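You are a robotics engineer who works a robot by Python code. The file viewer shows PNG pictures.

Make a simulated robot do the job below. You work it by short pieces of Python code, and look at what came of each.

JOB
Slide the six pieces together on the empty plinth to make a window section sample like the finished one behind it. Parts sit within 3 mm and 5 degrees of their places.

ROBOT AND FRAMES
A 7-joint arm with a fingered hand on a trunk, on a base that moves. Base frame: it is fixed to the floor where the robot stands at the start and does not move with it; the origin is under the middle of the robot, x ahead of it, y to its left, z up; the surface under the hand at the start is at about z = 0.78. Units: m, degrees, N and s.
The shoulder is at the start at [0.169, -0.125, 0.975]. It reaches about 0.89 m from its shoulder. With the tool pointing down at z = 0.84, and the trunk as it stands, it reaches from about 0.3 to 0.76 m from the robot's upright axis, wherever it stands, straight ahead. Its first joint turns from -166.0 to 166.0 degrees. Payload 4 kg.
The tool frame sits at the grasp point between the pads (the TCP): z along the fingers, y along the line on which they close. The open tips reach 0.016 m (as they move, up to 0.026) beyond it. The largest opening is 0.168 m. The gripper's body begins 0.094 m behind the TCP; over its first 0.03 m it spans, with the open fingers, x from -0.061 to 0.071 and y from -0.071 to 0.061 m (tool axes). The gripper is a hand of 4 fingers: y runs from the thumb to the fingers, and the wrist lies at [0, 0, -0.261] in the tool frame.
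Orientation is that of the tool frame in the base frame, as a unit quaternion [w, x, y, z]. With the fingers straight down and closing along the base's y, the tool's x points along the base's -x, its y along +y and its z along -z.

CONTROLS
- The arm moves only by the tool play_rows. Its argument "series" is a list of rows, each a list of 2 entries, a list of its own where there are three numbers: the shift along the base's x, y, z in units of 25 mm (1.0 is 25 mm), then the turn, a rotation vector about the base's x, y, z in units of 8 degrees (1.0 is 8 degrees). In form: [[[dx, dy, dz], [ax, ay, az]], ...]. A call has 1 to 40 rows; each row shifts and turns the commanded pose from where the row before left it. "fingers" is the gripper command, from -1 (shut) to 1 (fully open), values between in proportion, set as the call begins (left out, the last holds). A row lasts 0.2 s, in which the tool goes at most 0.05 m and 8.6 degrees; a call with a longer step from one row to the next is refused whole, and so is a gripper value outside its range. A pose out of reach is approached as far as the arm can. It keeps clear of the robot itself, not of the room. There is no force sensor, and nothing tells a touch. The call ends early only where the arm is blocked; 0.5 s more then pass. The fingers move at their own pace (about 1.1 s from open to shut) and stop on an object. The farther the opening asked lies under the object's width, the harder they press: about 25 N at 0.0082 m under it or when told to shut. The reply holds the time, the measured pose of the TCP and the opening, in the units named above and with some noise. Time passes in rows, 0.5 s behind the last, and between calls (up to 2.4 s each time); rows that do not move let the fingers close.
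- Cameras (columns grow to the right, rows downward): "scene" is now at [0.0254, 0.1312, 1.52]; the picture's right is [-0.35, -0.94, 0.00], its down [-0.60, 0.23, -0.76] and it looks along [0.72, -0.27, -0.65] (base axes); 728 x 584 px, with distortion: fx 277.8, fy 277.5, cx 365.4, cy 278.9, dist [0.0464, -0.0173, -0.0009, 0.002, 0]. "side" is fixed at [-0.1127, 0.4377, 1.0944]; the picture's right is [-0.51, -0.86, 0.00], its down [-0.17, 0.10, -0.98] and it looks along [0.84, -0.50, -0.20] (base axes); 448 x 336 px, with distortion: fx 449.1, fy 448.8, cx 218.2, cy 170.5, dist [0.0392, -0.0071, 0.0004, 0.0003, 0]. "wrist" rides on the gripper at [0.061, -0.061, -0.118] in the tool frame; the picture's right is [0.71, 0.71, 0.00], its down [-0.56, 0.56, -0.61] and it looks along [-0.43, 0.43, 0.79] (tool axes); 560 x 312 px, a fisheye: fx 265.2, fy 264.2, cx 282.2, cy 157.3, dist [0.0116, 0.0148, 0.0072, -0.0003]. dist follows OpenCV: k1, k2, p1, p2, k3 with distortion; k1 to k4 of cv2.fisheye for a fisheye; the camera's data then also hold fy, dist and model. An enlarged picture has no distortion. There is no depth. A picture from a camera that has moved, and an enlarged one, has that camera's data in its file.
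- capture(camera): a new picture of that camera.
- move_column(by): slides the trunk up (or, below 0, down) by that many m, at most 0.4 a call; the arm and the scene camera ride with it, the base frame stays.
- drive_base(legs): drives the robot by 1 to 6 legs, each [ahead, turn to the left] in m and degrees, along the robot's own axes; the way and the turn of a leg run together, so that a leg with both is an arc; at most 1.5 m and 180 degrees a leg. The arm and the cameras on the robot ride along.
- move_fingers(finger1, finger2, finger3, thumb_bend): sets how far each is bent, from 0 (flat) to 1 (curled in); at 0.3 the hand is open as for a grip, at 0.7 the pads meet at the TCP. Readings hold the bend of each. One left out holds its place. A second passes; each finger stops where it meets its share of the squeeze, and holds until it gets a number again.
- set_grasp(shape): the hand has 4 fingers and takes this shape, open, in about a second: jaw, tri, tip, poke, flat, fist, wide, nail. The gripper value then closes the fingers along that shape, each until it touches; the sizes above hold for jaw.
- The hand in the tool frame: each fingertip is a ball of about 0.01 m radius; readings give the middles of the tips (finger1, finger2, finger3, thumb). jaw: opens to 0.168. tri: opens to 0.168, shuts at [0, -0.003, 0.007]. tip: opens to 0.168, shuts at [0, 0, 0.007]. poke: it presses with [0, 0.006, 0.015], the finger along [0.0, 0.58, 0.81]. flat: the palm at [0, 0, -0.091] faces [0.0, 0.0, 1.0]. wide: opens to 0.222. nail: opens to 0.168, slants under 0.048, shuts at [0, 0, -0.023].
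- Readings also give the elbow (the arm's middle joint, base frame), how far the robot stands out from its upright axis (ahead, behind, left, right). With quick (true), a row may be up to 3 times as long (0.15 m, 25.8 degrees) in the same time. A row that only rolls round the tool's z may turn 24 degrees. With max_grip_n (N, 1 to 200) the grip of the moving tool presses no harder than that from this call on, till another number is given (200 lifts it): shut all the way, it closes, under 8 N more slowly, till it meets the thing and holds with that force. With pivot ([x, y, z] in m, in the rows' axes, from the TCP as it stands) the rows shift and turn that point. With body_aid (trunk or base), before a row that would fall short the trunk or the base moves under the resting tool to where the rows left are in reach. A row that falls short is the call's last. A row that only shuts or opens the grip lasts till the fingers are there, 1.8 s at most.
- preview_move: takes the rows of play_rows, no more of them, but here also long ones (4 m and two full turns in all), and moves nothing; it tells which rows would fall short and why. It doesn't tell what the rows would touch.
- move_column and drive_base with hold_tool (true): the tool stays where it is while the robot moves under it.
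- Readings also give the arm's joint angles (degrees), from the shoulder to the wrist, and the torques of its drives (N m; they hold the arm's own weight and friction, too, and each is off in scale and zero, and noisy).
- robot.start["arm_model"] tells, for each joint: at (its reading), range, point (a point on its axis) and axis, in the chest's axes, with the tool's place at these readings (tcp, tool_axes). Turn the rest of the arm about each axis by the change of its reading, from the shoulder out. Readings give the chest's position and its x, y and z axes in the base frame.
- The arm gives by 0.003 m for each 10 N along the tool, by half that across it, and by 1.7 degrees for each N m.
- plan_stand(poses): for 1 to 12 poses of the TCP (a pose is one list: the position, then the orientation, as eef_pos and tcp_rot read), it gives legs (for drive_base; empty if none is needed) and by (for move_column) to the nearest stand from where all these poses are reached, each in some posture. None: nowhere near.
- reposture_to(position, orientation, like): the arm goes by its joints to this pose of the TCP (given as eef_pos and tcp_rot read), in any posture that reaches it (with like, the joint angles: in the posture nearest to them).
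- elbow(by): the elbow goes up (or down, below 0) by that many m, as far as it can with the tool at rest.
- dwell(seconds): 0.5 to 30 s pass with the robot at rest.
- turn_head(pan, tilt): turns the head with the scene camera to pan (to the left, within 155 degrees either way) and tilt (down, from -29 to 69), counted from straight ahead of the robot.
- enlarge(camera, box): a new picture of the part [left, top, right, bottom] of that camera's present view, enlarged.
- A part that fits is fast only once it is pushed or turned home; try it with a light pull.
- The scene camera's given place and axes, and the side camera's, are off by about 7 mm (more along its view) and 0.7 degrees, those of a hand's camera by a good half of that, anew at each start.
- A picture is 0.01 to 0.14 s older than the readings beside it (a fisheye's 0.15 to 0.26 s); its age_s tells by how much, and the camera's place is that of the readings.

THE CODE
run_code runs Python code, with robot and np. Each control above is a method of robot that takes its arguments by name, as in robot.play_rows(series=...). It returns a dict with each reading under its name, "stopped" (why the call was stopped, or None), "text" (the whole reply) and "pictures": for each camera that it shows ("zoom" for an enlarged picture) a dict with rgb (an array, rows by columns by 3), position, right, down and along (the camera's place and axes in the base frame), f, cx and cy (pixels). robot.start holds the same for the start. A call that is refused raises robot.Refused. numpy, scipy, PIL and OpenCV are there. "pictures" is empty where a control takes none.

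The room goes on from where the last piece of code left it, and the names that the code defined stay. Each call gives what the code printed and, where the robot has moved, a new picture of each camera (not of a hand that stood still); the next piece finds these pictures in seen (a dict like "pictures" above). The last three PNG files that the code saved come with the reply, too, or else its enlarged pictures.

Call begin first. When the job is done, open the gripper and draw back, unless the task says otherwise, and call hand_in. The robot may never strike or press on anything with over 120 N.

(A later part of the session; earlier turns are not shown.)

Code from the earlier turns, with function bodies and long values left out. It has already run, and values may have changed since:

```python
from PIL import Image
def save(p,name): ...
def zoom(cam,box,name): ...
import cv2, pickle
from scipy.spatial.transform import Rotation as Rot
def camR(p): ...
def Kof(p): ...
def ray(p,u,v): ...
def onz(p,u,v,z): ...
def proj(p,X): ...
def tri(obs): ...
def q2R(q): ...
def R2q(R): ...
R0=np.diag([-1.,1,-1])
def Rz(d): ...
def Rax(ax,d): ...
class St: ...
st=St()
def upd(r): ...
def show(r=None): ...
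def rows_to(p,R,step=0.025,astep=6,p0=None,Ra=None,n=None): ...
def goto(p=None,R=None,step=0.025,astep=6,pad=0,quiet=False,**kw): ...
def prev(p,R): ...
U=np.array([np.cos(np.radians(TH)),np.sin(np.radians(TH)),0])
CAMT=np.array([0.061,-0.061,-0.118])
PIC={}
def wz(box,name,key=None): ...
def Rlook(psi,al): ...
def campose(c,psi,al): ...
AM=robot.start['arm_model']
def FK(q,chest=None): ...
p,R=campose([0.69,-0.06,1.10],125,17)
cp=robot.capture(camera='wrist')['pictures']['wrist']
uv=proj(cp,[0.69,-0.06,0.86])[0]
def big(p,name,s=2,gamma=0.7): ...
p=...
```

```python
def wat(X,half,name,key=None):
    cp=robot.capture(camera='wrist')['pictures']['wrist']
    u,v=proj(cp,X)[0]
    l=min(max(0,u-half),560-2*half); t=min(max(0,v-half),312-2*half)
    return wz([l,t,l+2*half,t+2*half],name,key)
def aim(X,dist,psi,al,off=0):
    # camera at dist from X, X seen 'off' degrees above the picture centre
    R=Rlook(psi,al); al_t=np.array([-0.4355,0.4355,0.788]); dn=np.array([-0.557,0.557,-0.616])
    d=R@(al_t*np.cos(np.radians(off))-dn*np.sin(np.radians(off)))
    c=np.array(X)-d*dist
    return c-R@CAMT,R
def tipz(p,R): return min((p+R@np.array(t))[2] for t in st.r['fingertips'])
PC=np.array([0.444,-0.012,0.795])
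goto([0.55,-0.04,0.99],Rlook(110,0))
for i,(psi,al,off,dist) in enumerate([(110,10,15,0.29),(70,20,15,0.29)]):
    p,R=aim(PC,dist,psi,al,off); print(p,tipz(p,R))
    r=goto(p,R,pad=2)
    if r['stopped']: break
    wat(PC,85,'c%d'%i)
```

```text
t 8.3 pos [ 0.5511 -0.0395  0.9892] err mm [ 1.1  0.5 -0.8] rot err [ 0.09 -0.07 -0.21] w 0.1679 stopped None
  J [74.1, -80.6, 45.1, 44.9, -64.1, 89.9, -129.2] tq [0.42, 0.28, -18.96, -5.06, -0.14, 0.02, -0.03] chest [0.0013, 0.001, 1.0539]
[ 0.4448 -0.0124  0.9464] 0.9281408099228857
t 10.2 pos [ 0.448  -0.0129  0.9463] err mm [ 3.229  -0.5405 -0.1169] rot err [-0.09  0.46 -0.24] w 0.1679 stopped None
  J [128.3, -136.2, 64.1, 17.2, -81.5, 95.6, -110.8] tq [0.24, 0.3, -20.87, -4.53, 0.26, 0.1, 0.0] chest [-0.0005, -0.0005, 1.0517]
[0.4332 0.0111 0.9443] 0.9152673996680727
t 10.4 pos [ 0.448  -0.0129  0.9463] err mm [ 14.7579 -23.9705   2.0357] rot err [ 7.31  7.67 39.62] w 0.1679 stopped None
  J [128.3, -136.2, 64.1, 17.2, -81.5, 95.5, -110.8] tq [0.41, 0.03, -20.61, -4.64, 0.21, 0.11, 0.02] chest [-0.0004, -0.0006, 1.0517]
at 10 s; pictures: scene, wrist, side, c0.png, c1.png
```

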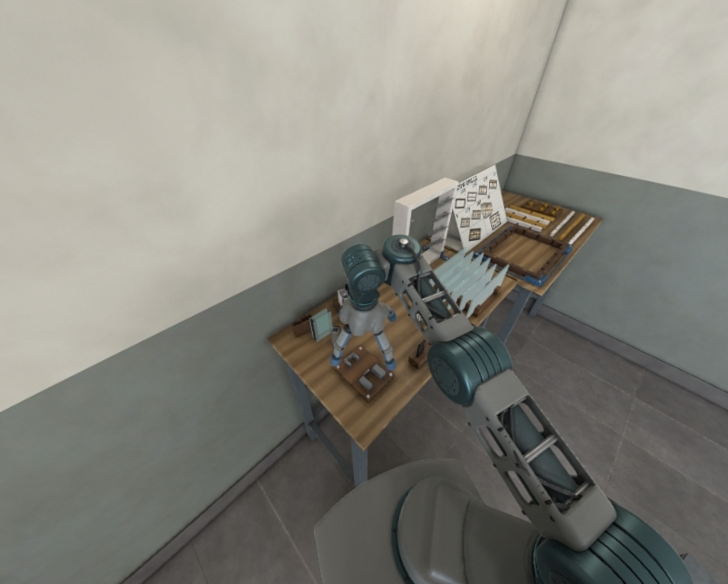

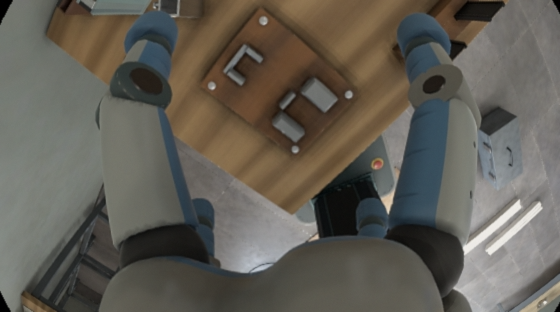

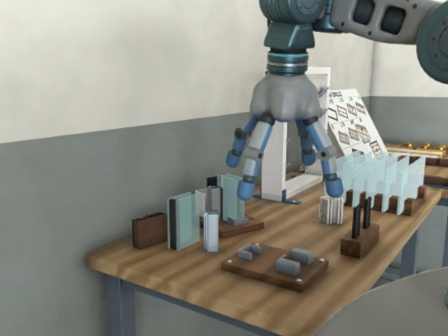

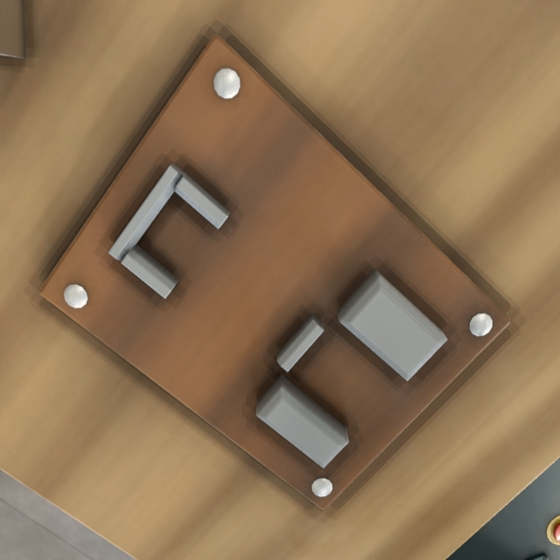

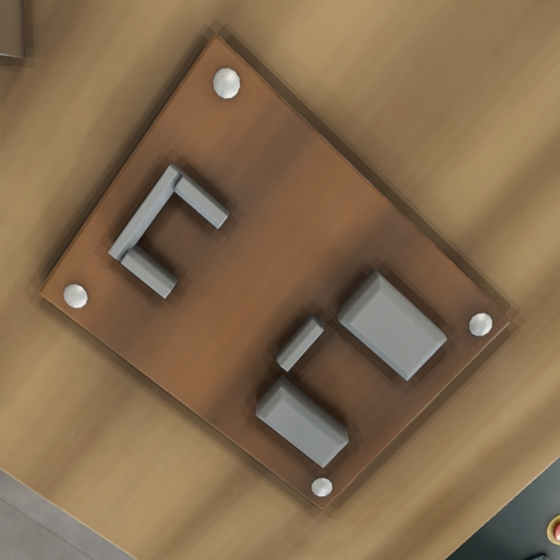

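```python
print(st.r['text']); print([k for k in st.r.keys()])
st.p=np.array(st.r['eef_pos']); st.R=q2R(st.r['tcp_rot'])
prev([0.45,-0.01,0.96],Rlook(110,0))
prev([0.45,-0.01,0.96],Rlook(20,0))
prev([0.45,-0.01,0.86],Rlook(20,0))
print(robot.plan_stand(poses=[[0.40,-0.04,0.85]+R2q(R0),[0.65,0.12,0.85]+R2q(R0),[0.42,-0.21,0.86]+R2q(R0),[0.40,-0.04,0.97]+R2q(R0),[0.57,-0.28,0.82]+R2q(R0)])['text'])
```

```text
t: 10.4
eef_pos: [0.448, -0.0129, 0.9463]
tcp_rot: [-0.012, 0.815, -0.573, 0.083]
grip_width: 0.1679
shape: jaw
bend: [0.3, 0.3, 0.3, 0.3]
fingertips: [[0.092, 0.0001, 0.0069], [0.0, 0.0928, 0.0066], [-0.0926, 0.0001, 0.007], [-0.0008, -0.0928, 0.0062]]
joint angles: [128.3, -136.2, 64.1, 17.2, -81.5, 95.5, -110.8]
joint torques: [0.41, 0.03, -20.61, -4.64, 0.21, 0.11, 0.02]
elbow: [0.2052, -0.0947, 1.1363]
out of reach, approached as far as the arm can: row 1 (row 1: joint 2, 5 at its end (1 is at the shoulder); short by 0.005 m and 6.0 degrees)
joints allow a turn about the tool's z of: [280.0, -60.0]
trunk travel left (down, up): [-0.536, 0.054]
robot x, y, heading: [-0.0007, 0.0012, 0.2]
stands out: [0.551, 0.255, 0.267, 0.267]
chest position: [-0.0004, -0.0006, 1.0517]
chest axes: [[1.0, 0.0, 0.0], [0.0, 1.0, 0.0], [0.0, 0.0, 1.0]]
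head pan, tilt: [-20.5, 40.2]
['stopped', 'text', 't', 'eef_pos', 'tcp_rot', 'grip_width', 'shape', 'bend', 'fingertips', 'joint angles', 'joint torques', 'elbow', 'out of reach, approached as far as the arm can', "joints allow a turn about the tool's z of", 'trunk travel left (down, up)', 'robot x, y, heading', 'stands out', 'chest position', 'chest axes', 'head pan, tilt', 'pictures']
every row is in reach
fingertips at the last pose, as now bent (base frame): [[0.481, -0.097, 0.953], [0.362, -0.042, 0.953], [0.417, 0.077, 0.953], [0.537, 0.022, 0.953]]
every row is in reach
fingertips at the last pose, as now bent (base frame): [[0.362, -0.043, 0.953], [0.417, 0.077, 0.953], [0.537, 0.022, 0.953], [0.482, -0.098, 0.953]]
every row is in reach
fingertips at the last pose, as now bent (base frame): [[0.362, -0.043, 0.853], [0.417, 0.077, 0.853], [0.537, 0.022, 0.853], [0.482, -0.098, 0.853]]
legs: [[0.0, 90.0]]
by: 0.0
at 10 s; pictures: scene, wrist, side
```

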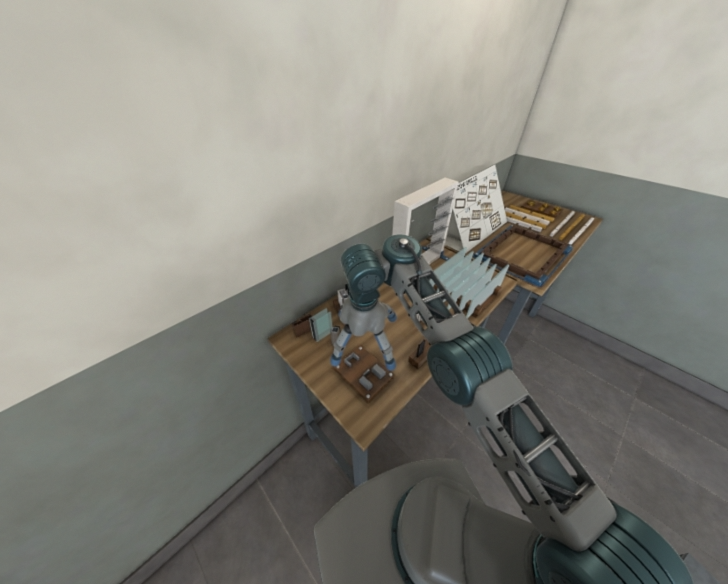

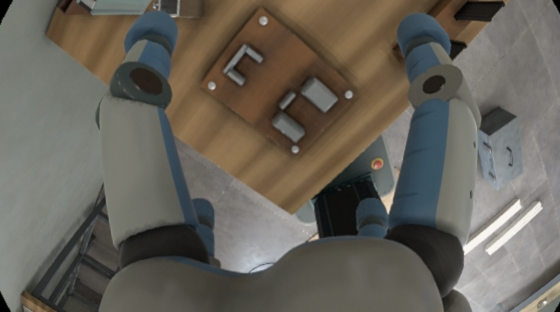

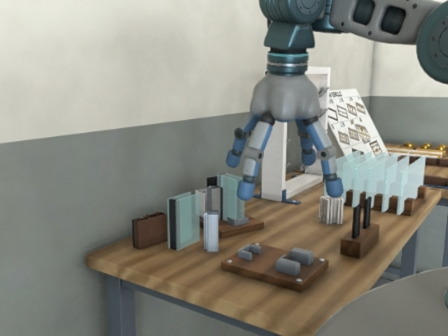

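```python
for k,p in PIC.items():
    t,R=p['pose']; print(k,R.T@(p['position']-t), (R.T@camR(p)).T.ravel())
from scipy.optimize import least_squares
RNG=np.array(AM['range'])
def IK(p,R,q0,chest=None,w=0.0005):
    def f(q):
        t,Rr=FK(q,chest); return np.r_[(t-p)*1000,np.degrees(Rot.from_matrix(Rr@R.T).as_rotvec())*5,(q-q0)*w*10]
    s=least_squares(f,np.clip(q0,RNG[:,0]+1,RNG[:,1]-1),bounds=(RNG[:,0],RNG[:,1])); return s.x.round(1),np.abs(s.fun[:6]).max().round(2)
for P in [[0.40,-0.04,0.85],[0.40,-0.04,0.95],[0.44,-0.01,1.0],[0.65,0.12,0.85],[0.65,0.12,0.95],[0.42,-0.21,0.86],[0.57,-0.28,0.82]]:
    print(P,IK(np.array(P),Rz(24.5)@R0,np.array([60,-70,20,110,0,50,-30.])))
```

```text
w1a [ 0.0632 -0.0623 -0.1193] [ 0.7077  0.7065  0.0001 -0.557   0.5579 -0.6153 -0.4347  0.4354  0.7882]
w1b [ 0.0632 -0.0623 -0.1193] [ 0.7077  0.7065  0.0001 -0.557   0.5579 -0.6153 -0.4347  0.4354  0.7882]
w1c [ 0.0632 -0.0623 -0.1193] [ 0.7077  0.7065  0.0001 -0.557   0.5579 -0.6153 -0.4347  0.4354  0.7882]
w2a [ 0.0615 -0.0586 -0.1192] [ 0.7063  0.7079  0.     -0.5592  0.558  -0.6131 -0.434   0.433   0.7901]
w2b [ 0.0615 -0.0586 -0.1192] [ 0.7063  0.7079  0.     -0.5592  0.558  -0.6131 -0.434   0.433   0.7901]
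w2c [ 0.0615 -0.0586 -0.1192] [ 0.7063  0.7079  0.     -0.5592  0.558  -0.6131 -0.434   0.433   0.7901]
w2d [ 0.0615 -0.0586 -0.1192] [ 0.7063  0.7079  0.     -0.5592  0.558  -0.6131 -0.434   0.433   0.7901]
c0 [ 0.0611 -0.0585 -0.1188] [ 0.7081  0.7061  0.0008 -0.5567  0.5588 -0.6147 -0.4345  0.4347  0.7888]
c1 [ 0.0612 -0.0585 -0.1188] [ 0.708   0.7062  0.001  -0.5566  0.5587 -0.6149 -0.4347  0.4347  0.7886]
[0.4, -0.04, 0.85] (array([ 65. , -87.3,   9.4, 129.9,   0. ,  40.6, -92.2]), np.float64(0.0))
[0.4, -0.04, 0.95] (array([ 64.9, -87.2,  -2.9, 121.3,   0. ,  61.6, -92.2]), np.float64(0.0))
[0.44, -0.01, 1.0] (array([ 58.5, -82.7,   0.5, 107.2,   0. ,  72.3, -90.3]), np.float64(0.0))
[0.65, 0.12, 0.85] (array([ 28.8, -53.1,  46.7,  69.6,   0. ,  63.7, -90.2]), np.float64(0.0))
[0.65, 0.12, 0.95] (array([ 25.4, -48.9,  38.9,  62.7,   0. ,  78.4, -91. ]), np.float64(0.0))
[0.42, -0.21, 0.86] (array([  80.3,  -72.4,   15.6,  118.6,    0. ,   45.8, -122.4]), np.float64(0.0))
[0.57, -0.28, 0.82] (array([  67.1,  -51.2,   44. ,   80.9,    0. ,   55. , -130.4]), np.float64(0.0))
at 10 s; pictures: none, as the robot has not moved
```

```python
def goto(p=None,R=None,step=0.025,astep=6,pad=0,quiet=False,**kw):
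    p=st.p.copy() if p is None else np.array(p,float); R=st.R if R is None else R
    rows=rows_to(p,R,step,astep)+[[[0,0,0],[0,0,0]]]*pad
    while rows:
        r=upd(robot.play_rows(series=rows[:40],**kw)); rows=rows[40:]
        if r['stopped'] or any(k.startswith('out of reach') for k in r):
            print('STOPPED/SHORT',r['text']); st.p=np.array(r['eef_pos']); st.R=q2R(r['tcp_rot']); raise RuntimeError('short')
    st.p=p; st.R=R
    if not quiet: show(r)
    return r
r=goto([0.45,-0.05,1.06],Rlook(60,0))
q0=np.array(r['joint angles']); q1,e=IK(np.array([0.45,-0.05,1.04]),Rlook(60,0),np.array([60,-80,0,105,0,72,-120.])); print(q1,e)
for s in np.linspace(0,1,6): 
    t,R=FK(q0+(q1-q0)*s); print(t,R[:,2])
```

```text
t 12.7 pos [ 0.4488 -0.0495  1.0604] err mm [-1.2  0.5  0.4] rot err [ 0.17 -0.3   0.41] w 0.1679 stopped None
  J [89.2, -100.3, 20.7, 69.2, -31.9, 89.8, -107.4] tq [1.08, -0.57, -14.19, -5.3, -0.14, 0.1, 0.05] chest [-0.0005, -0.0006, 1.0516]
[  60.4  -77.5   -0.3  100.1    0.    80.2 -132.9] 0.0
[ 0.4491 -0.0497  1.06  ] [ 0.0043  0.0027 -1.    ]
[ 0.4509 -0.0469  1.059 ] [-0.0028  0.0157 -0.9999]
[ 0.4522 -0.0454  1.0565] [-0.0061  0.0223 -0.9997]
[ 0.4526 -0.0454  1.0524] [-0.0063  0.0221 -0.9997]
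[ 0.452  -0.0468  1.0469] [-0.004   0.0148 -0.9999]
[ 0.4501 -0.0499  1.0401] [ 0.      0.0001 -1.    ]
at 13 s; pictures: scene, wrist, side
```

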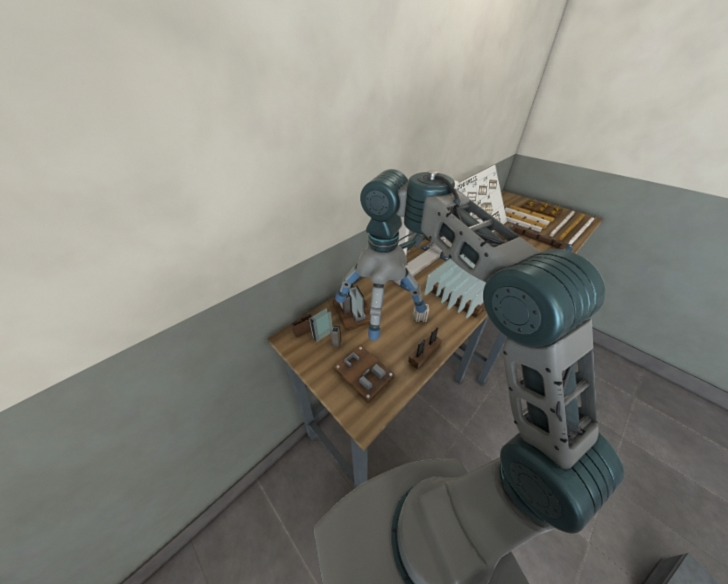

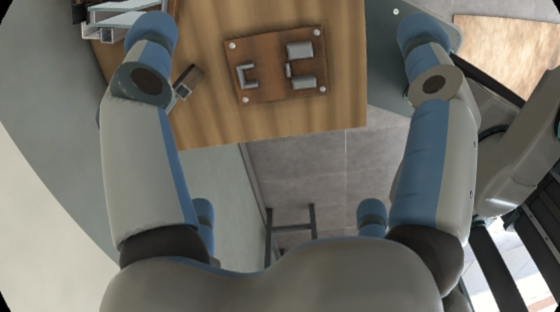

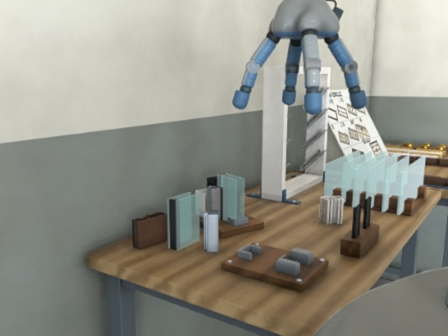

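```python
wat(PC,60,'c1')
def repost(p,R,like):
    r=upd(robot.reposture_to(position=list(map(float,p)),orientation=list(map(float,R2q(R))),like=list(map(float,like)))); st.p=np.array(p,float); st.R=R; show(r); return r
P=np.array([0.44,-0.03,1.0]); q1,e=IK(P,Rlook(60,0),np.array([60,-80,0,105,0,72,-120.]))
repost(P,Rlook(60,0),q1)
for i,(psi,al,off,dist) in enumerate([(60,0,15,0.32),(20,0,15,0.32)]):
    p,R=aim(PC,dist,psi,al,off); print(p,tipz(p,R))
    r=goto(p,R,pad=3)
    wat(PC,80,'c%d'%(i+2))
```

```text
t 14.3 pos [ 0.4402 -0.0299  0.9991] err mm [ 0.2  0.1 -0.9] rot err [-0.21  0.14  0.  ] w 0.1679 stopped None
  J [76.6, -97.8, 10.5, 97.2, 0.4, 72.5, -129.0] tq [0.68, 0.11, -12.22, -5.16, 0.09, -0.07, -0.01] chest [-0.0004, -0.0001, 1.0617]
[ 0.4541 -0.0495  0.9716] 0.9645862665276603
t 15.4 pos [ 0.4547 -0.0486  0.9722] err mm [0.6418 0.9377 0.6137] rot err [-0.21  0.14  0.  ] w 0.1679 stopped None
  J [76.7, -94.3, 12.8, 98.1, 0.4, 69.2, -132.6] tq [0.98, -0.52, -13.1, -5.27, 0.12, -0.04, -0.01] chest [0.0006, 0.0005, 1.0535]
[ 0.4276 -0.0472  0.9716] 0.9645862665276603
t 17.5 pos [ 0.4275 -0.0478  0.9708] err mm [-0.0762 -0.5792 -0.7863] rot err [-0.25  0.07  0.15] w 0.1679 stopped None
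  J [78.2, -97.5, 8.5, 103.8, 0.5, 67.8, -91.3] tq [0.43, 0.36, -11.28, -5.42, -0.11, 0.11, -0.04] chest [0.0006, 0.0006, 1.0535]
at 18 s; pictures: scene, wrist, side, c1.png, c2.png, c3.png
```

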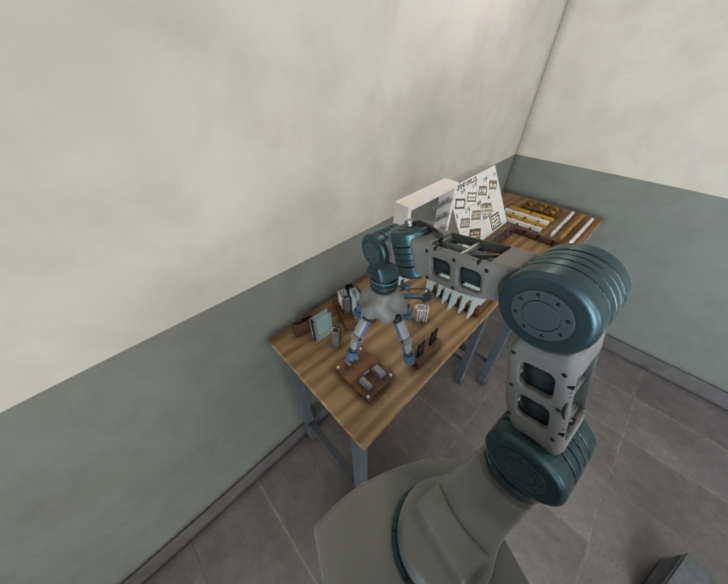

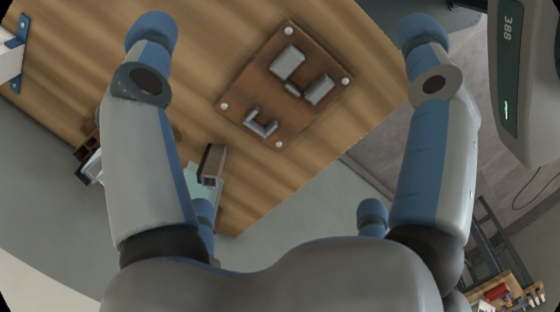

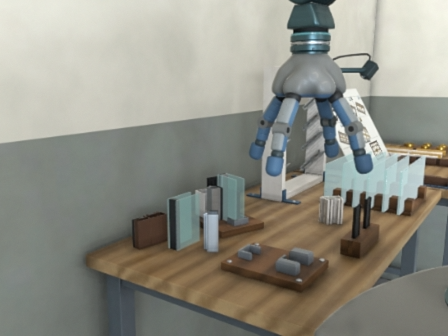

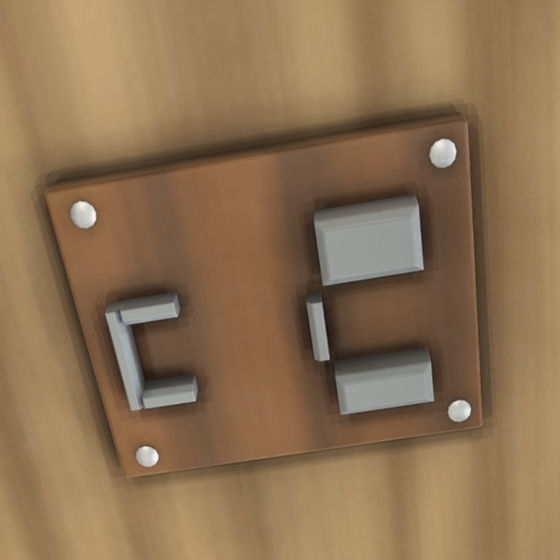

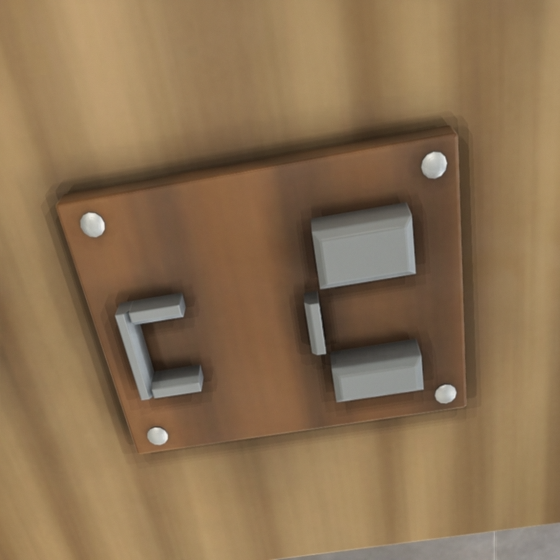

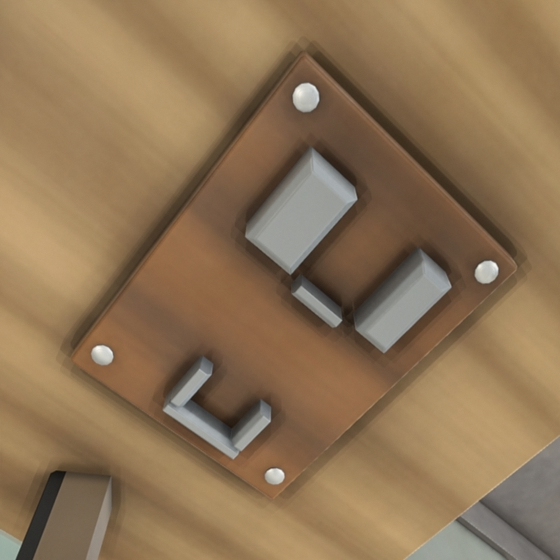

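```python
SCR=np.array([[0.4825,0.0548,0.796],[0.5187,-0.0282,0.796],[0.4067,-0.0795,0.796],[0.3696,0.0033,0.796]])
def blob(p,uv,rad):
    im=p['rgb'].astype(float); 
    s=im[...,2]/(im[...,0]+8)   # blue over red: screws ~1, wood ~0.45
    m=((s>0.72)&(im.sum(2)>270)).astype(np.uint8)
    m=cv2.morphologyEx(m,cv2.MORPH_CLOSE,np.ones((3,3),np.uint8))
    n,lab,stt,cen=cv2.connectedComponentsWithStats(m)
    best=None
    for i in range(1,n):
        A=stt[i,4]; d=np.linalg.norm(cen[i]-uv)
        if 0.4*np.pi*rad**2<A<1.8*np.pi*rad**2 and d<4*rad and (best is None or d<best[0]): best=(d,i)
    if best is None: return None
    i=best[1]; mm=(lab==i).astype(np.uint8)
    cnt=max(cv2.findContours(mm,cv2.RETR_EXTERNAL,cv2.CHAIN_APPROX_NONE)[0],key=len)
    el=cv2.fitEllipse(cnt); 
    if abs(np.pi*el[1][0]*el[1][1]/4/cv2.contourArea(cnt)-1)>0.05: return None
    M=cv2.moments(cnt); return np.array([M['m10'],M['m01']])/M['m00']
OBS=[]
def sight(tag):
    cp=robot.capture(camera='wrist')['pictures']['wrist']; n=0
    for j,X in enumerate(SCR):
        u,v=proj(cp,X)[0]
        if not(24<u<536 and 10<v<290): continue
        l,t=int(u-24),int(max(0,v-24))
        p=robot.enlarge(camera='wrist',box=[l,t,l+48,t+48])['pictures']['zoom']
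        rad=p['f']*0.004/np.dot(X-p['position'],p['along'])
        c=blob(p,proj(p,X)[0],rad)
        if c is not None:
            OBS.append(dict(tag=tag,j=j,xy=np.array([(c[0]-p['cx'])/p['f'],(c[1]-p['cy'])/p['f']]),cp=np.array(p['position']),cR=camR(p),eef=np.array(st.r['eef_pos']),R=q2R(st.r['tcp_rot']),cmd=st.p.copy(),cmdR=st.R.copy(),q=np.array(st.r['joint angles']),chest=np.array(st.r['chest position']))); n+=1
    return n
print(sight('a'))
views=[(20,0,8,0.27),(-20,0,10,0.26),(-60,0,12,0.27),(-110,0,10,0.26),(-155,0,10,0.26),(-200,0,10,0.26),(-155,15,0,0.30),(-110,20,15,0.28),(-65,20,0,0.30),(-20,20,15,0.28),(25,15,10,0.28),(70,20,12,0.28),(90,0,10,0.26)]
for i,(psi,al,off,dist) in enumerate(views):
    p,R=aim(PC,dist,psi,al,off)
    if tipz(p,R)<0.90: p[2]+=0.90-tipz(p,R)
    r=goto(p,R,pad=4,quiet=True,astep=8)
    print(i,p,(np.array(r['eef_pos'])-p)*1000,r['joint angles'],r['chest position'],sight('v%d'%i))
    if i in (3,7,11): wat(PC,90,'cv%d'%i)
```

```text
4
0 [ 0.4234 -0.0562  0.9108] [-1.4741  0.6325 -0.9367] [80.0, -98.0, 12.7, 111.1, 0.4, 56.2, -92.5] [0.0006, 0.0006, 1.0535] 4
1 [ 0.4115 -0.0272  0.907 ] [ 0.0069 -0.6418 -0.9   ] [82.2, -105.1, 14.2, 109.9, 0.3, 55.9, -47.2] [0.0006, 0.0006, 1.0539] 4
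2 [ 0.4129 -0.0037  0.9197] [-0.5261 -0.0262 -1.2906] [84.4, -110.2, 16.4, 104.6, 0.3, 58.9, -4.7] [0.0001, 0.0007, 1.0556] 4
3 [0.4288 0.0205 0.907 ] [0.6582 0.7931 0.4   ] [81.1, -109.5, 21.0, 100.6, 0.2, 58.6, 48.2] [0.0001, 0.0007, 1.0556] 4
4 [0.4563 0.0217 0.907 ] [-0.4674  0.3957  0.1   ] [80.1, -106.8, 25.1, 94.1, -0.1, 60.8, 91.7] [0.0012, -0.0003, 1.054] 3
5 [0.4765 0.0032 0.907 ] [ 0.4931  0.7418 -0.5   ] [83.2, -106.2, 29.4, 88.0, 0.0, 62.6, 133.0] [0.0013, -0.0002, 1.0563] 4
6 [0.4661 0.0486 0.9349] [-1.3601  0.6903 -1.0593] [88.4, -106.7, 23.8, 92.6, -19.6, 52.8, 99.9] [0.0017, 0.0008, 1.0541] 4
7 [ 0.455  -0.0355  0.9343] [1.3198 0.3471 0.2238] [82.2, -81.1, 29.1, 85.6, -49.7, 66.5, 64.4] [-0.0, 0.0003, 1.0444] 4
8 [0.3951 0.0058 0.9399] [ 0.7246 -0.1071 -1.6486] [81.6, -92.8, 31.5, 83.5, -53.7, 77.2, 37.4] [0.0011, 0.0008, 1.0549] 4
9 [ 0.4675 -0.001   0.9343] [0.6529 0.5198 1.5238] [60.2, -75.3, 41.9, 66.5, -68.0, 93.7, 13.6] [0.0002, -0.0004, 1.0496] 4
10 [ 0.4405 -0.0217  0.9315] [ 0.4127  0.8512 -0.2499] [91.2, -108.9, 52.7, 45.5, -84.8, 101.8, -11.8] [0.0004, 0.0, 1.0472] 4
11 [ 0.4392 -0.0017  0.9331] [2.6047 2.2962 0.9797] [114.3, -134.4, 64.3, 22.2, -84.8, 109.8, -55.6] [0.0004, 0.0, 1.0472] 4
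12 [ 0.4694 -0.0374  0.907 ] [ 0.2379  0.7621 -0.5   ] [113.1, -118.3, 65.1, 24.7, -75.6, 89.9, -99.5] [0.0001, 0.0004, 1.0536] 4
at 44 s; pictures: scene, wrist, side, cv3.png, cv7.png, cv11.png
```

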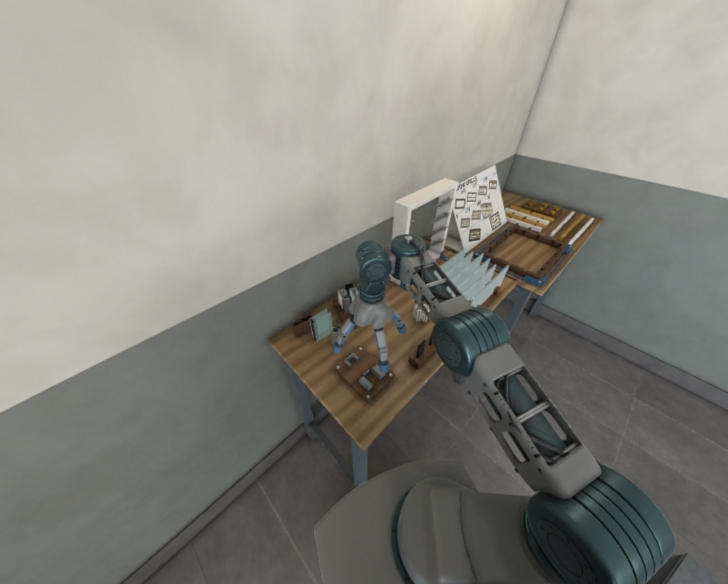

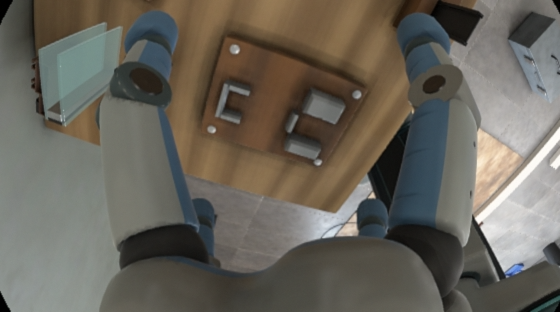

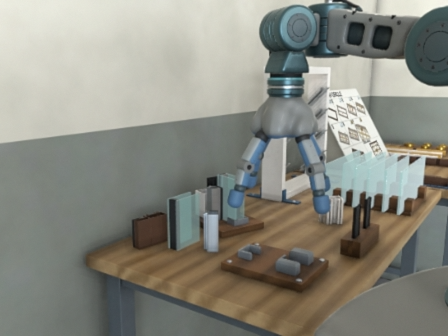

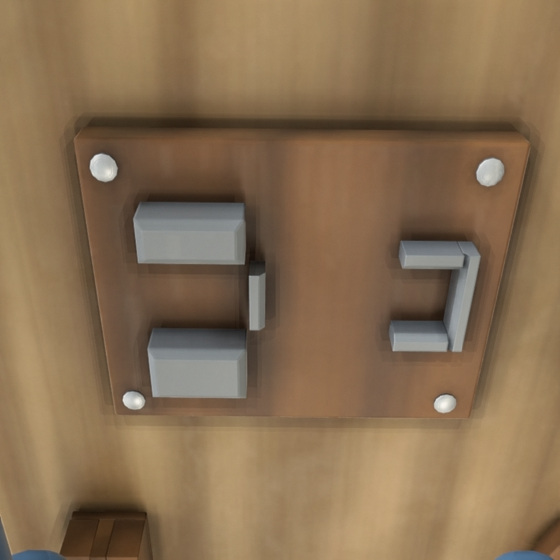

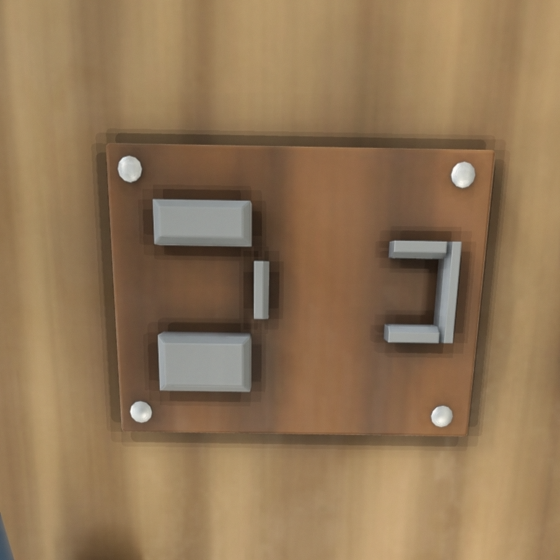

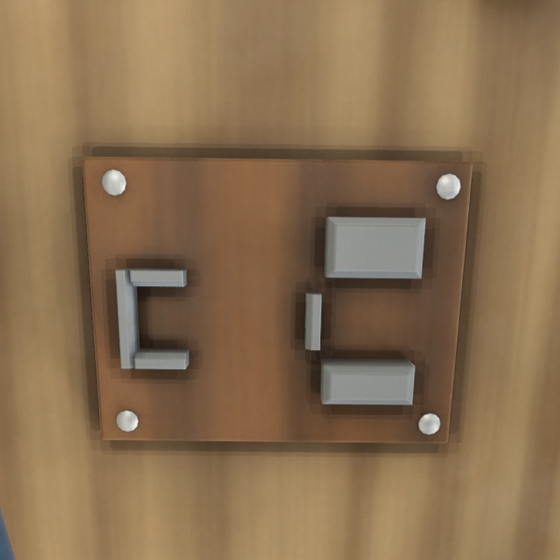

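```python
def fit(mode,obs,verbose=True):
    def res(x):
        dt=x[:3]; dR=Rot.from_rotvec(x[3:6]).as_matrix(); X=x[6:18].reshape(4,3); out=[]
        for o in obs:
            Rc=o['cR']
            if mode=='cam': c=o['cp']
            elif mode=='eef': c=o['eef']+Rc@RCT.T@CAMT
            elif mode=='cmd': Rc=o['cmdR']@RCT; c=o['cmd']+o['cmdR']@CAMT
            elif mode=='fk':
                t,R=FK(o['q'],o['chest']); Rc=R@RCT; c=t+R@CAMT
            c=c+Rc@dt; Y=(Rc@dR).T@(X[o['j']]-c)
            out+=list((Y[:2]/Y[2]-o['xy'])*Y[2]*1000)
        return np.array(out)
    s=least_squares(res,np.r_[np.zeros(6),SCR.ravel()])
    print(mode,'rms mm',np.sqrt(np.mean(s.fun**2)).round(3),'dt',s.x[:3]*1000,'dR',np.degrees(s.x[3:6]))
    X=s.x[6:].reshape(4,3); print(X, [np.linalg.norm(X[i]-X[(i+1)%4]).round(4) for i in range(4)])
    if verbose:
        r=s.fun.reshape(-1,2)
        for tag in dict.fromkeys(o['tag'] for o in obs):
            rr=np.array([r[i] for i,o in enumerate(obs) if o['tag']==tag]); print(tag,rr.mean(0).round(2),rr.std(0).round(2))
    return s
RCT=np.mean([o['R'].T@o['cR'] for o in OBS],0); RCT=Rot.from_matrix(RCT).as_matrix(); print(RCT.T)
s1=fit('cam',OBS); s2=fit('eef',OBS,False); s3=fit('cmd',OBS,False); s4=fit('fk',OBS,False)
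for o in OBS[::4]: print(o['tag'],(o['cp']-o['cR']@RCT.T@CAMT-o['eef'])*1000)
```

```text
[[ 0.7069  0.7073  0.0007]
 [-0.5579  0.5582 -0.6141]
 [-0.4347  0.4338  0.7892]]
cam rms mm 0.491 dt [-2.0921  1.9772 -6.3483] dR [ 0.0858 -0.1294 -0.1053]
[[ 0.4843  0.0587  0.7938]
 [ 0.5227 -0.0255  0.7938]
 [ 0.4082 -0.0775  0.7943]
 [ 0.37    0.0066  0.7941]] [np.float64(0.0925), np.float64(0.1258), np.float64(0.0924), np.float64(0.1256)]
a [-0.23 -0.  ] [0.13 0.07]
v0 [-0.27 -0.59] [0.12 0.12]
v1 [0.54 0.16] [0.06 0.07]
v2 [0.59 0.47] [0.06 0.05]
v3 [ 0.23 -0.31] [0.07 0.07]
v4 [-0.86  0.77] [0.13 0.1 ]
v5 [-0.07  0.08] [0.21 0.23]
v6 [-0.59  0.14] [0.07 0.09]
v7 [ 0.42 -0.36] [0.15 0.09]
v8 [0.55 0.28] [0.11 0.07]
v9 [-0.89  0.38] [0.08 0.04]
v10 [ 0.27 -1.07] [0.03 0.06]
v11 [-0.35  0.45] [0.14 0.11]
v12 [ 0.43 -0.2 ] [0.09 0.2 ]
eef rms mm 0.5 dt [-5.9492  0.6198 -3.7702] dR [-0.1185  0.7831 -0.4716]
[[ 0.4838  0.0599  0.7938]
 [ 0.5226 -0.023   0.7939]
 [ 0.4102 -0.0757  0.794 ]
 [ 0.3714  0.007   0.7941]] [np.float64(0.0915), np.float64(0.1241), np.float64(0.0914), np.float64(0.1242)]
cmd rms mm 0.794 dt [-4.6442  7.555  -6.4356] dR [ 0.7916  0.4191 -0.1894]
[[ 0.484   0.0586  0.7989]
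 [ 0.5219 -0.0242  0.799 ]
 [ 0.4096 -0.0755  0.7997]
 [ 0.3718  0.0072  0.7997]] [np.float64(0.091), np.float64(0.1234), np.float64(0.0909), np.float64(0.1235)]
fk rms mm 0.503 dt [-2.5562  3.8631 -6.2757] dR [ 0.1743 -0.0881  0.4096]
[[ 0.4857  0.0591  0.7976]
 [ 0.5228 -0.0242  0.7978]
 [ 0.4096 -0.0746  0.7979]
 [ 0.3725  0.0087  0.7979]] [np.float64(0.0912), np.float64(0.1239), np.float64(0.0912), np.float64(0.1239)]
a [-2.0708 -0.8179  0.6646]
v0 [-0.717  -2.2148  1.9931]
v1 [-1.5336 -1.2234  1.6029]
v2 [-1.4334 -2.1379  1.1285]
v3 [-2.2047 -2.045   0.5546]
v4 [ 0.5379 -1.2411 -0.881 ]
v5 [-0.2991 -1.5149  1.5195]
v6 [ 1.0325 -1.5474  1.1245]
v7 [-0.3483 -1.8512  0.6183]
v8 [-1.5096 -0.4161  0.6797]
v9 [-1.     -0.2474 -0.5667]
v10 [-0.4482 -0.122   0.8845]
v11 [-1.2905 -2.3722 -0.4216]
v12 [ 0.1593 -1.4529  0.689 ]
at 44 s; pictures: none, as the robot has not moved
```

```python
def base_pose(o,mode):
    Rc=o['cR']
    if mode=='cam': c=o['cp']
    elif mode=='eef': c=o['eef']+Rc@RCT.T@CAMT
    elif mode=='cmd': Rc=o['cmdR']@RCT; c=o['cmd']+o['cmdR']@CAMT
    elif mode=='fk':
        t,R=FK(o['q'],o['chest']); Rc=R@RCT; c=t+R@CAMT
    return c,Rc
def fit2(mode,obs,sp=0.6,sr=0.1,so=0.03,verbose=False):
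    tags=list(dict.fromkeys(o['tag'] for o in obs)); ti={t:i for i,t in enumerate(tags)}
    bp=[base_pose(o,mode) for o in obs]
    def res(x):
        dt=x[:3]/1000; dR=Rot.from_rotvec(np.radians(x[3:6])).as_matrix(); X=SCR+x[6:18].reshape(4,3)/1000; E=x[18:].reshape(-1,6); out=[]
        ER=Rot.from_rotvec(np.radians(E[:,3:])).as_matrix()
        for o,(c,Rc) in zip(obs,bp):
            i=ti[o['tag']]; Rc=ER[i]@Rc
            c=c+Rc@dt+E[i,:3]/1000; Y=(Rc@dR).T@(X[o['j']]-c)
            out+=list((Y[:2]/Y[2]-o['xy'])*Y[2]*1000/so)
        return np.r_[out,(E[:,:3]/sp).ravel(),(E[:,3:]/sr).ravel(),x[:3]/4,x[3:6]/0.4]
    s=least_squares(res,np.zeros(18+6*len(tags)))
    E=s.x[18:].reshape(-1,6); X=SCR+s.x[6:18].reshape(4,3)/1000
    cov=np.linalg.inv(s.jac.T@s.jac)
    print(mode,'obs rms',(np.sqrt(np.mean(s.fun[:2*len(obs)]**2))*so).round(3),'E rms',np.sqrt((E**2).mean(0)).round(2),'\n dt',s.x[:3].round(2),'dR',s.x[3:6].round(3),'sd',np.sqrt(np.diag(cov))[:6].round(2))
    print(X, [np.linalg.norm(X[i]-X[(i+1)%4]).round(4) for i in range(4)])
    if verbose:
        for t in tags: print(t,E[ti[t]].round(2))
    return s.x[:6],X,E
f1=fit2('cam',OBS,verbose=True); f2=fit2('eef',OBS); f3=fit2('cmd',OBS,sr=0.2); f4=fit2('fk',OBS)
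```

```text
cam obs rms 0.008 E rms [0.37 0.38 0.39 0.04 0.05 0.04] 
 dt [-3.17  1.41 -3.82] dR [ 0.096  0.087 -0.118] sd [0.34 0.58 1.61 0.03 0.09 0.14]
[[ 0.4839  0.0583  0.7932]
 [ 0.5221 -0.0253  0.7933]
 [ 0.4086 -0.0771  0.7934]
 [ 0.3705  0.0064  0.7935]] [np.float64(0.0919), np.float64(0.1247), np.float64(0.0918), np.float64(0.1247)]
a [ 0.05 -0.26  0.23 -0.03 -0.01 -0.06]
v0 [ 0.3  -0.21 -0.45 -0.07  0.    0.07]
v1 [-0.2   0.57 -0.07  0.03 -0.   -0.03]
v2 [ 0.25  0.49  0.12  0.04 -0.04 -0.02]
v3 [0.47 0.31 0.04 0.05 0.08 0.02]
v4 [-0.42  0.16  0.9  -0.04  0.09 -0.01]
v5 [-0.49 -0.02 -0.81 -0.04 -0.06 -0.03]
v6 [-0.64 -0.13 -0.03 -0.02  0.03  0.01]
v7 [ 0.11  0.37  0.16  0.05 -0.03 -0.04]
v8 [ 0.47 -0.03  0.13  0.03 -0.06  0.06]
v9 [ 0.38 -0.6  -0.36 -0.01 -0.06  0.05]
v10 [-0.5  -0.6  -0.26 -0.05 -0.01  0.07]
v11 [ 0.03  0.36  0.36  0.04 -0.02 -0.04]
v12 [ 0.19 -0.41  0.02 -0.06  0.07 -0.04]
eef obs rms 0.009 E rms [0.51 0.4  0.63 0.04 0.05 0.04] 
 dt [-2.68  1.69 -3.55] dR [ 0.097  0.051 -0.046] sd [0.34 0.58 1.61 0.03 0.09 0.14]
[[ 0.4846  0.0593  0.794 ]
 [ 0.5224 -0.0238  0.7941]
 [ 0.4095 -0.0752  0.7942]
 [ 0.3718  0.0079  0.7943]] [np.float64(0.0913), np.float64(0.124), np.float64(0.0913), np.float64(0.124)]
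cmd obs rms 0.009 E rms [0.62 0.31 0.43 0.12 0.12 0.14] 
 dt [-3.66  2.52 -5.91] dR [ 0.033  0.249 -0.376] sd [0.39 0.59 1.63 0.06 0.11 0.17]
[[ 0.4841  0.0592  0.7961]
 [ 0.5225 -0.0239  0.7961]
 [ 0.4095 -0.0759  0.7962]
 [ 0.3712  0.0072  0.7964]] [np.float64(0.0916), np.float64(0.1244), np.float64(0.0915), np.float64(0.1243)]
fk obs rms 0.009 E rms [0.45 0.4  0.55 0.04 0.05 0.08] 
 dt [-2.92  2.51 -4.74] dR [0.074 0.054 0.031] sd [0.34 0.58 1.61 0.03 0.09 0.14]
[[ 0.4851  0.0594  0.796 ]
 [ 0.5228 -0.0237  0.7961]
 [ 0.41   -0.0748  0.7963]
 [ 0.3724  0.0082  0.7963]] [np.float64(0.0912), np.float64(0.1238), np.float64(0.0911), np.float64(0.1238)]
at 44 s; pictures: none, as the robot has not moved
```

```python
def elbowup(p,R):
    psi=np.degrees(np.arctan2((R@R0.T)[1,0],(R@R0.T)[0,0])); 
    if psi>101: psi-=360
    q,e=IK(np.array(p),R,np.array([65,-85,10,105,0,65,-71-psi])); return q
goto([0.45,-0.05,1.06],Rlook(60,0),pad=4); print(sight('h0'))
P=np.array([0.44,-0.03,1.0]); repost(P,Rlook(60,0),elbowup(P,Rlook(60,0)))
goto(pad=3); print(sight('h1'))
for i,(P,psi) in enumerate([([0.40,-0.10,1.02],20),([0.36,-0.10,0.96],20),([0.43,-0.03,0.93],20),([0.435,-0.035,0.885],24.5)]):
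    goto(P,Rlook(psi,0),pad=4); print(sight('h%d'%(i+2)))
f1=fit2('cam',OBS); f2=fit2('eef',OBS); f4=fit2('fk',OBS)
```

```text
t 46.0 pos [ 0.4512 -0.0496  1.0588] err mm [ 1.2  0.4 -1.2] rot err [ 0.27 -0.24  0.41] w 0.1679 stopped None
  J [86.3, -95.2, 21.8, 68.3, -47.3, 89.7, -94.2] tq [1.14, -0.66, -14.17, -5.31, -0.13, 0.11, 0.09] chest [-0.0008, -0.0004, 1.0544]
4
t 47.6 pos [ 0.4394 -0.0304  0.9992] err mm [-0.6 -0.4 -0.8] rot err [0.   0.   0.26] w 0.1679 stopped None
  J [71.8, -93.0, 7.1, 100.4, 0.0, 72.5, -129.0] tq [1.13, -0.51, -11.57, -5.25, 0.1, -0.08, -0.02] chest [-0.0006, -0.0001, 1.0568]
t 48.5 pos [ 0.4392 -0.0307  0.9993] err mm [-0.8 -0.7 -0.7] rot err [0.   0.   0.16] w 0.1679 stopped None
  J [71.8, -93.1, 7.0, 100.5, 0.2, 72.5, -129.1] tq [0.67, 0.05, -11.36, -5.4, -0.04, -0.01, 0.03] chest [-0.0007, -0.0001, 1.0568]
4
t 50.8 pos [ 0.4009 -0.1     1.0203] err mm [0.9 0.  0.3] rot err [0.   0.   0.04] w 0.1679 stopped None
  J [79.4, -90.8, -1.4, 106.4, 0.0, 75.0, -98.7] tq [0.28, -0.13, -8.9, -5.52, 0.1, 0.06, -0.03] chest [-0.0007, -0.0001, 1.0568]
4
t 52.3 pos [ 0.3606 -0.0995  0.9601] err mm [0.6 0.5 0.1] rot err [0.   0.   0.04] w 0.1679 stopped None
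  J [83.6, -96.7, -4.1, 121.4, 0.0, 62.5, -97.1] tq [0.74, 0.16, -8.01, -5.3, -0.09, 0.1, 0.03] chest [-0.0007, -0.0001, 1.0568]
4
t 54.2 pos [ 0.4296 -0.0312  0.9299] err mm [-0.4 -1.2 -0.1] rot err [0.   0.   0.04] w 0.1679 stopped None
  J [71.0, -92.9, 9.0, 112.4, 0.0, 58.5, -88.3] tq [0.5, 0.08, -10.92, -4.97, -0.04, -0.06, 0.06] chest [-0.0007, -0.0001, 1.0568]
4
t 55.5 pos [ 0.4354 -0.0355  0.8858] err mm [ 0.4 -0.5  0.8] rot err [ 0.    0.   -0.13] w 0.1679 stopped None
  J [70.9, -91.7, 14.4, 115.3, 0.0, 50.3, -93.5] tq [0.8, -0.2, -12.43, -4.57, 0.11, 0.04, 0.04] chest [-0.0007, -0.0001, 1.0568]
4
cam obs rms 0.009 E rms [0.34 0.34 0.42 0.05 0.06 0.04] 
 dt [-3.19  1.46 -5.01] dR [ 0.091  0.068 -0.092] sd [0.31 0.56 1.08 0.03 0.08 0.12]
[[ 0.4842  0.0586  0.7929]
 [ 0.5225 -0.0254  0.793 ]
 [ 0.4084 -0.0774  0.7931]
 [ 0.3701  0.0065  0.7932]] [np.float64(0.0923), np.float64(0.1254), np.float64(0.0923), np.float64(0.1254)]
eef obs rms 0.01 E rms [0.52 0.42 0.59 0.04 0.05 0.04] 
 dt [-2.89  1.72 -4.07] dR [ 0.092  0.098 -0.137] sd [0.31 0.56 1.08 0.03 0.08 0.12]
[[ 0.4845  0.0594  0.794 ]
 [ 0.5226 -0.0238  0.794 ]
 [ 0.4096 -0.0755  0.7942]
 [ 0.3716  0.0077  0.7942]] [np.float64(0.0915), np.float64(0.1243), np.float64(0.0915), np.float64(0.1242)]
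fk obs rms 0.01 E rms [0.61 0.39 0.49 0.05 0.06 0.07] 
 dt [-3.25  2.31 -5.91] dR [0.07  0.049 0.016] sd [0.31 0.56 1.08 0.03 0.08 0.12]
[[ 0.4851  0.0598  0.7949]
 [ 0.5231 -0.0239  0.795 ]
 [ 0.4095 -0.0755  0.7952]
 [ 0.3715  0.0082  0.7952]] [np.float64(0.0919), np.float64(0.1248), np.float64(0.0919), np.float64(0.1248)]
at 56 s; pictures: scene, wrist, side, 183_zoom.png, 184_zoom.png, 185_zoom.png
```

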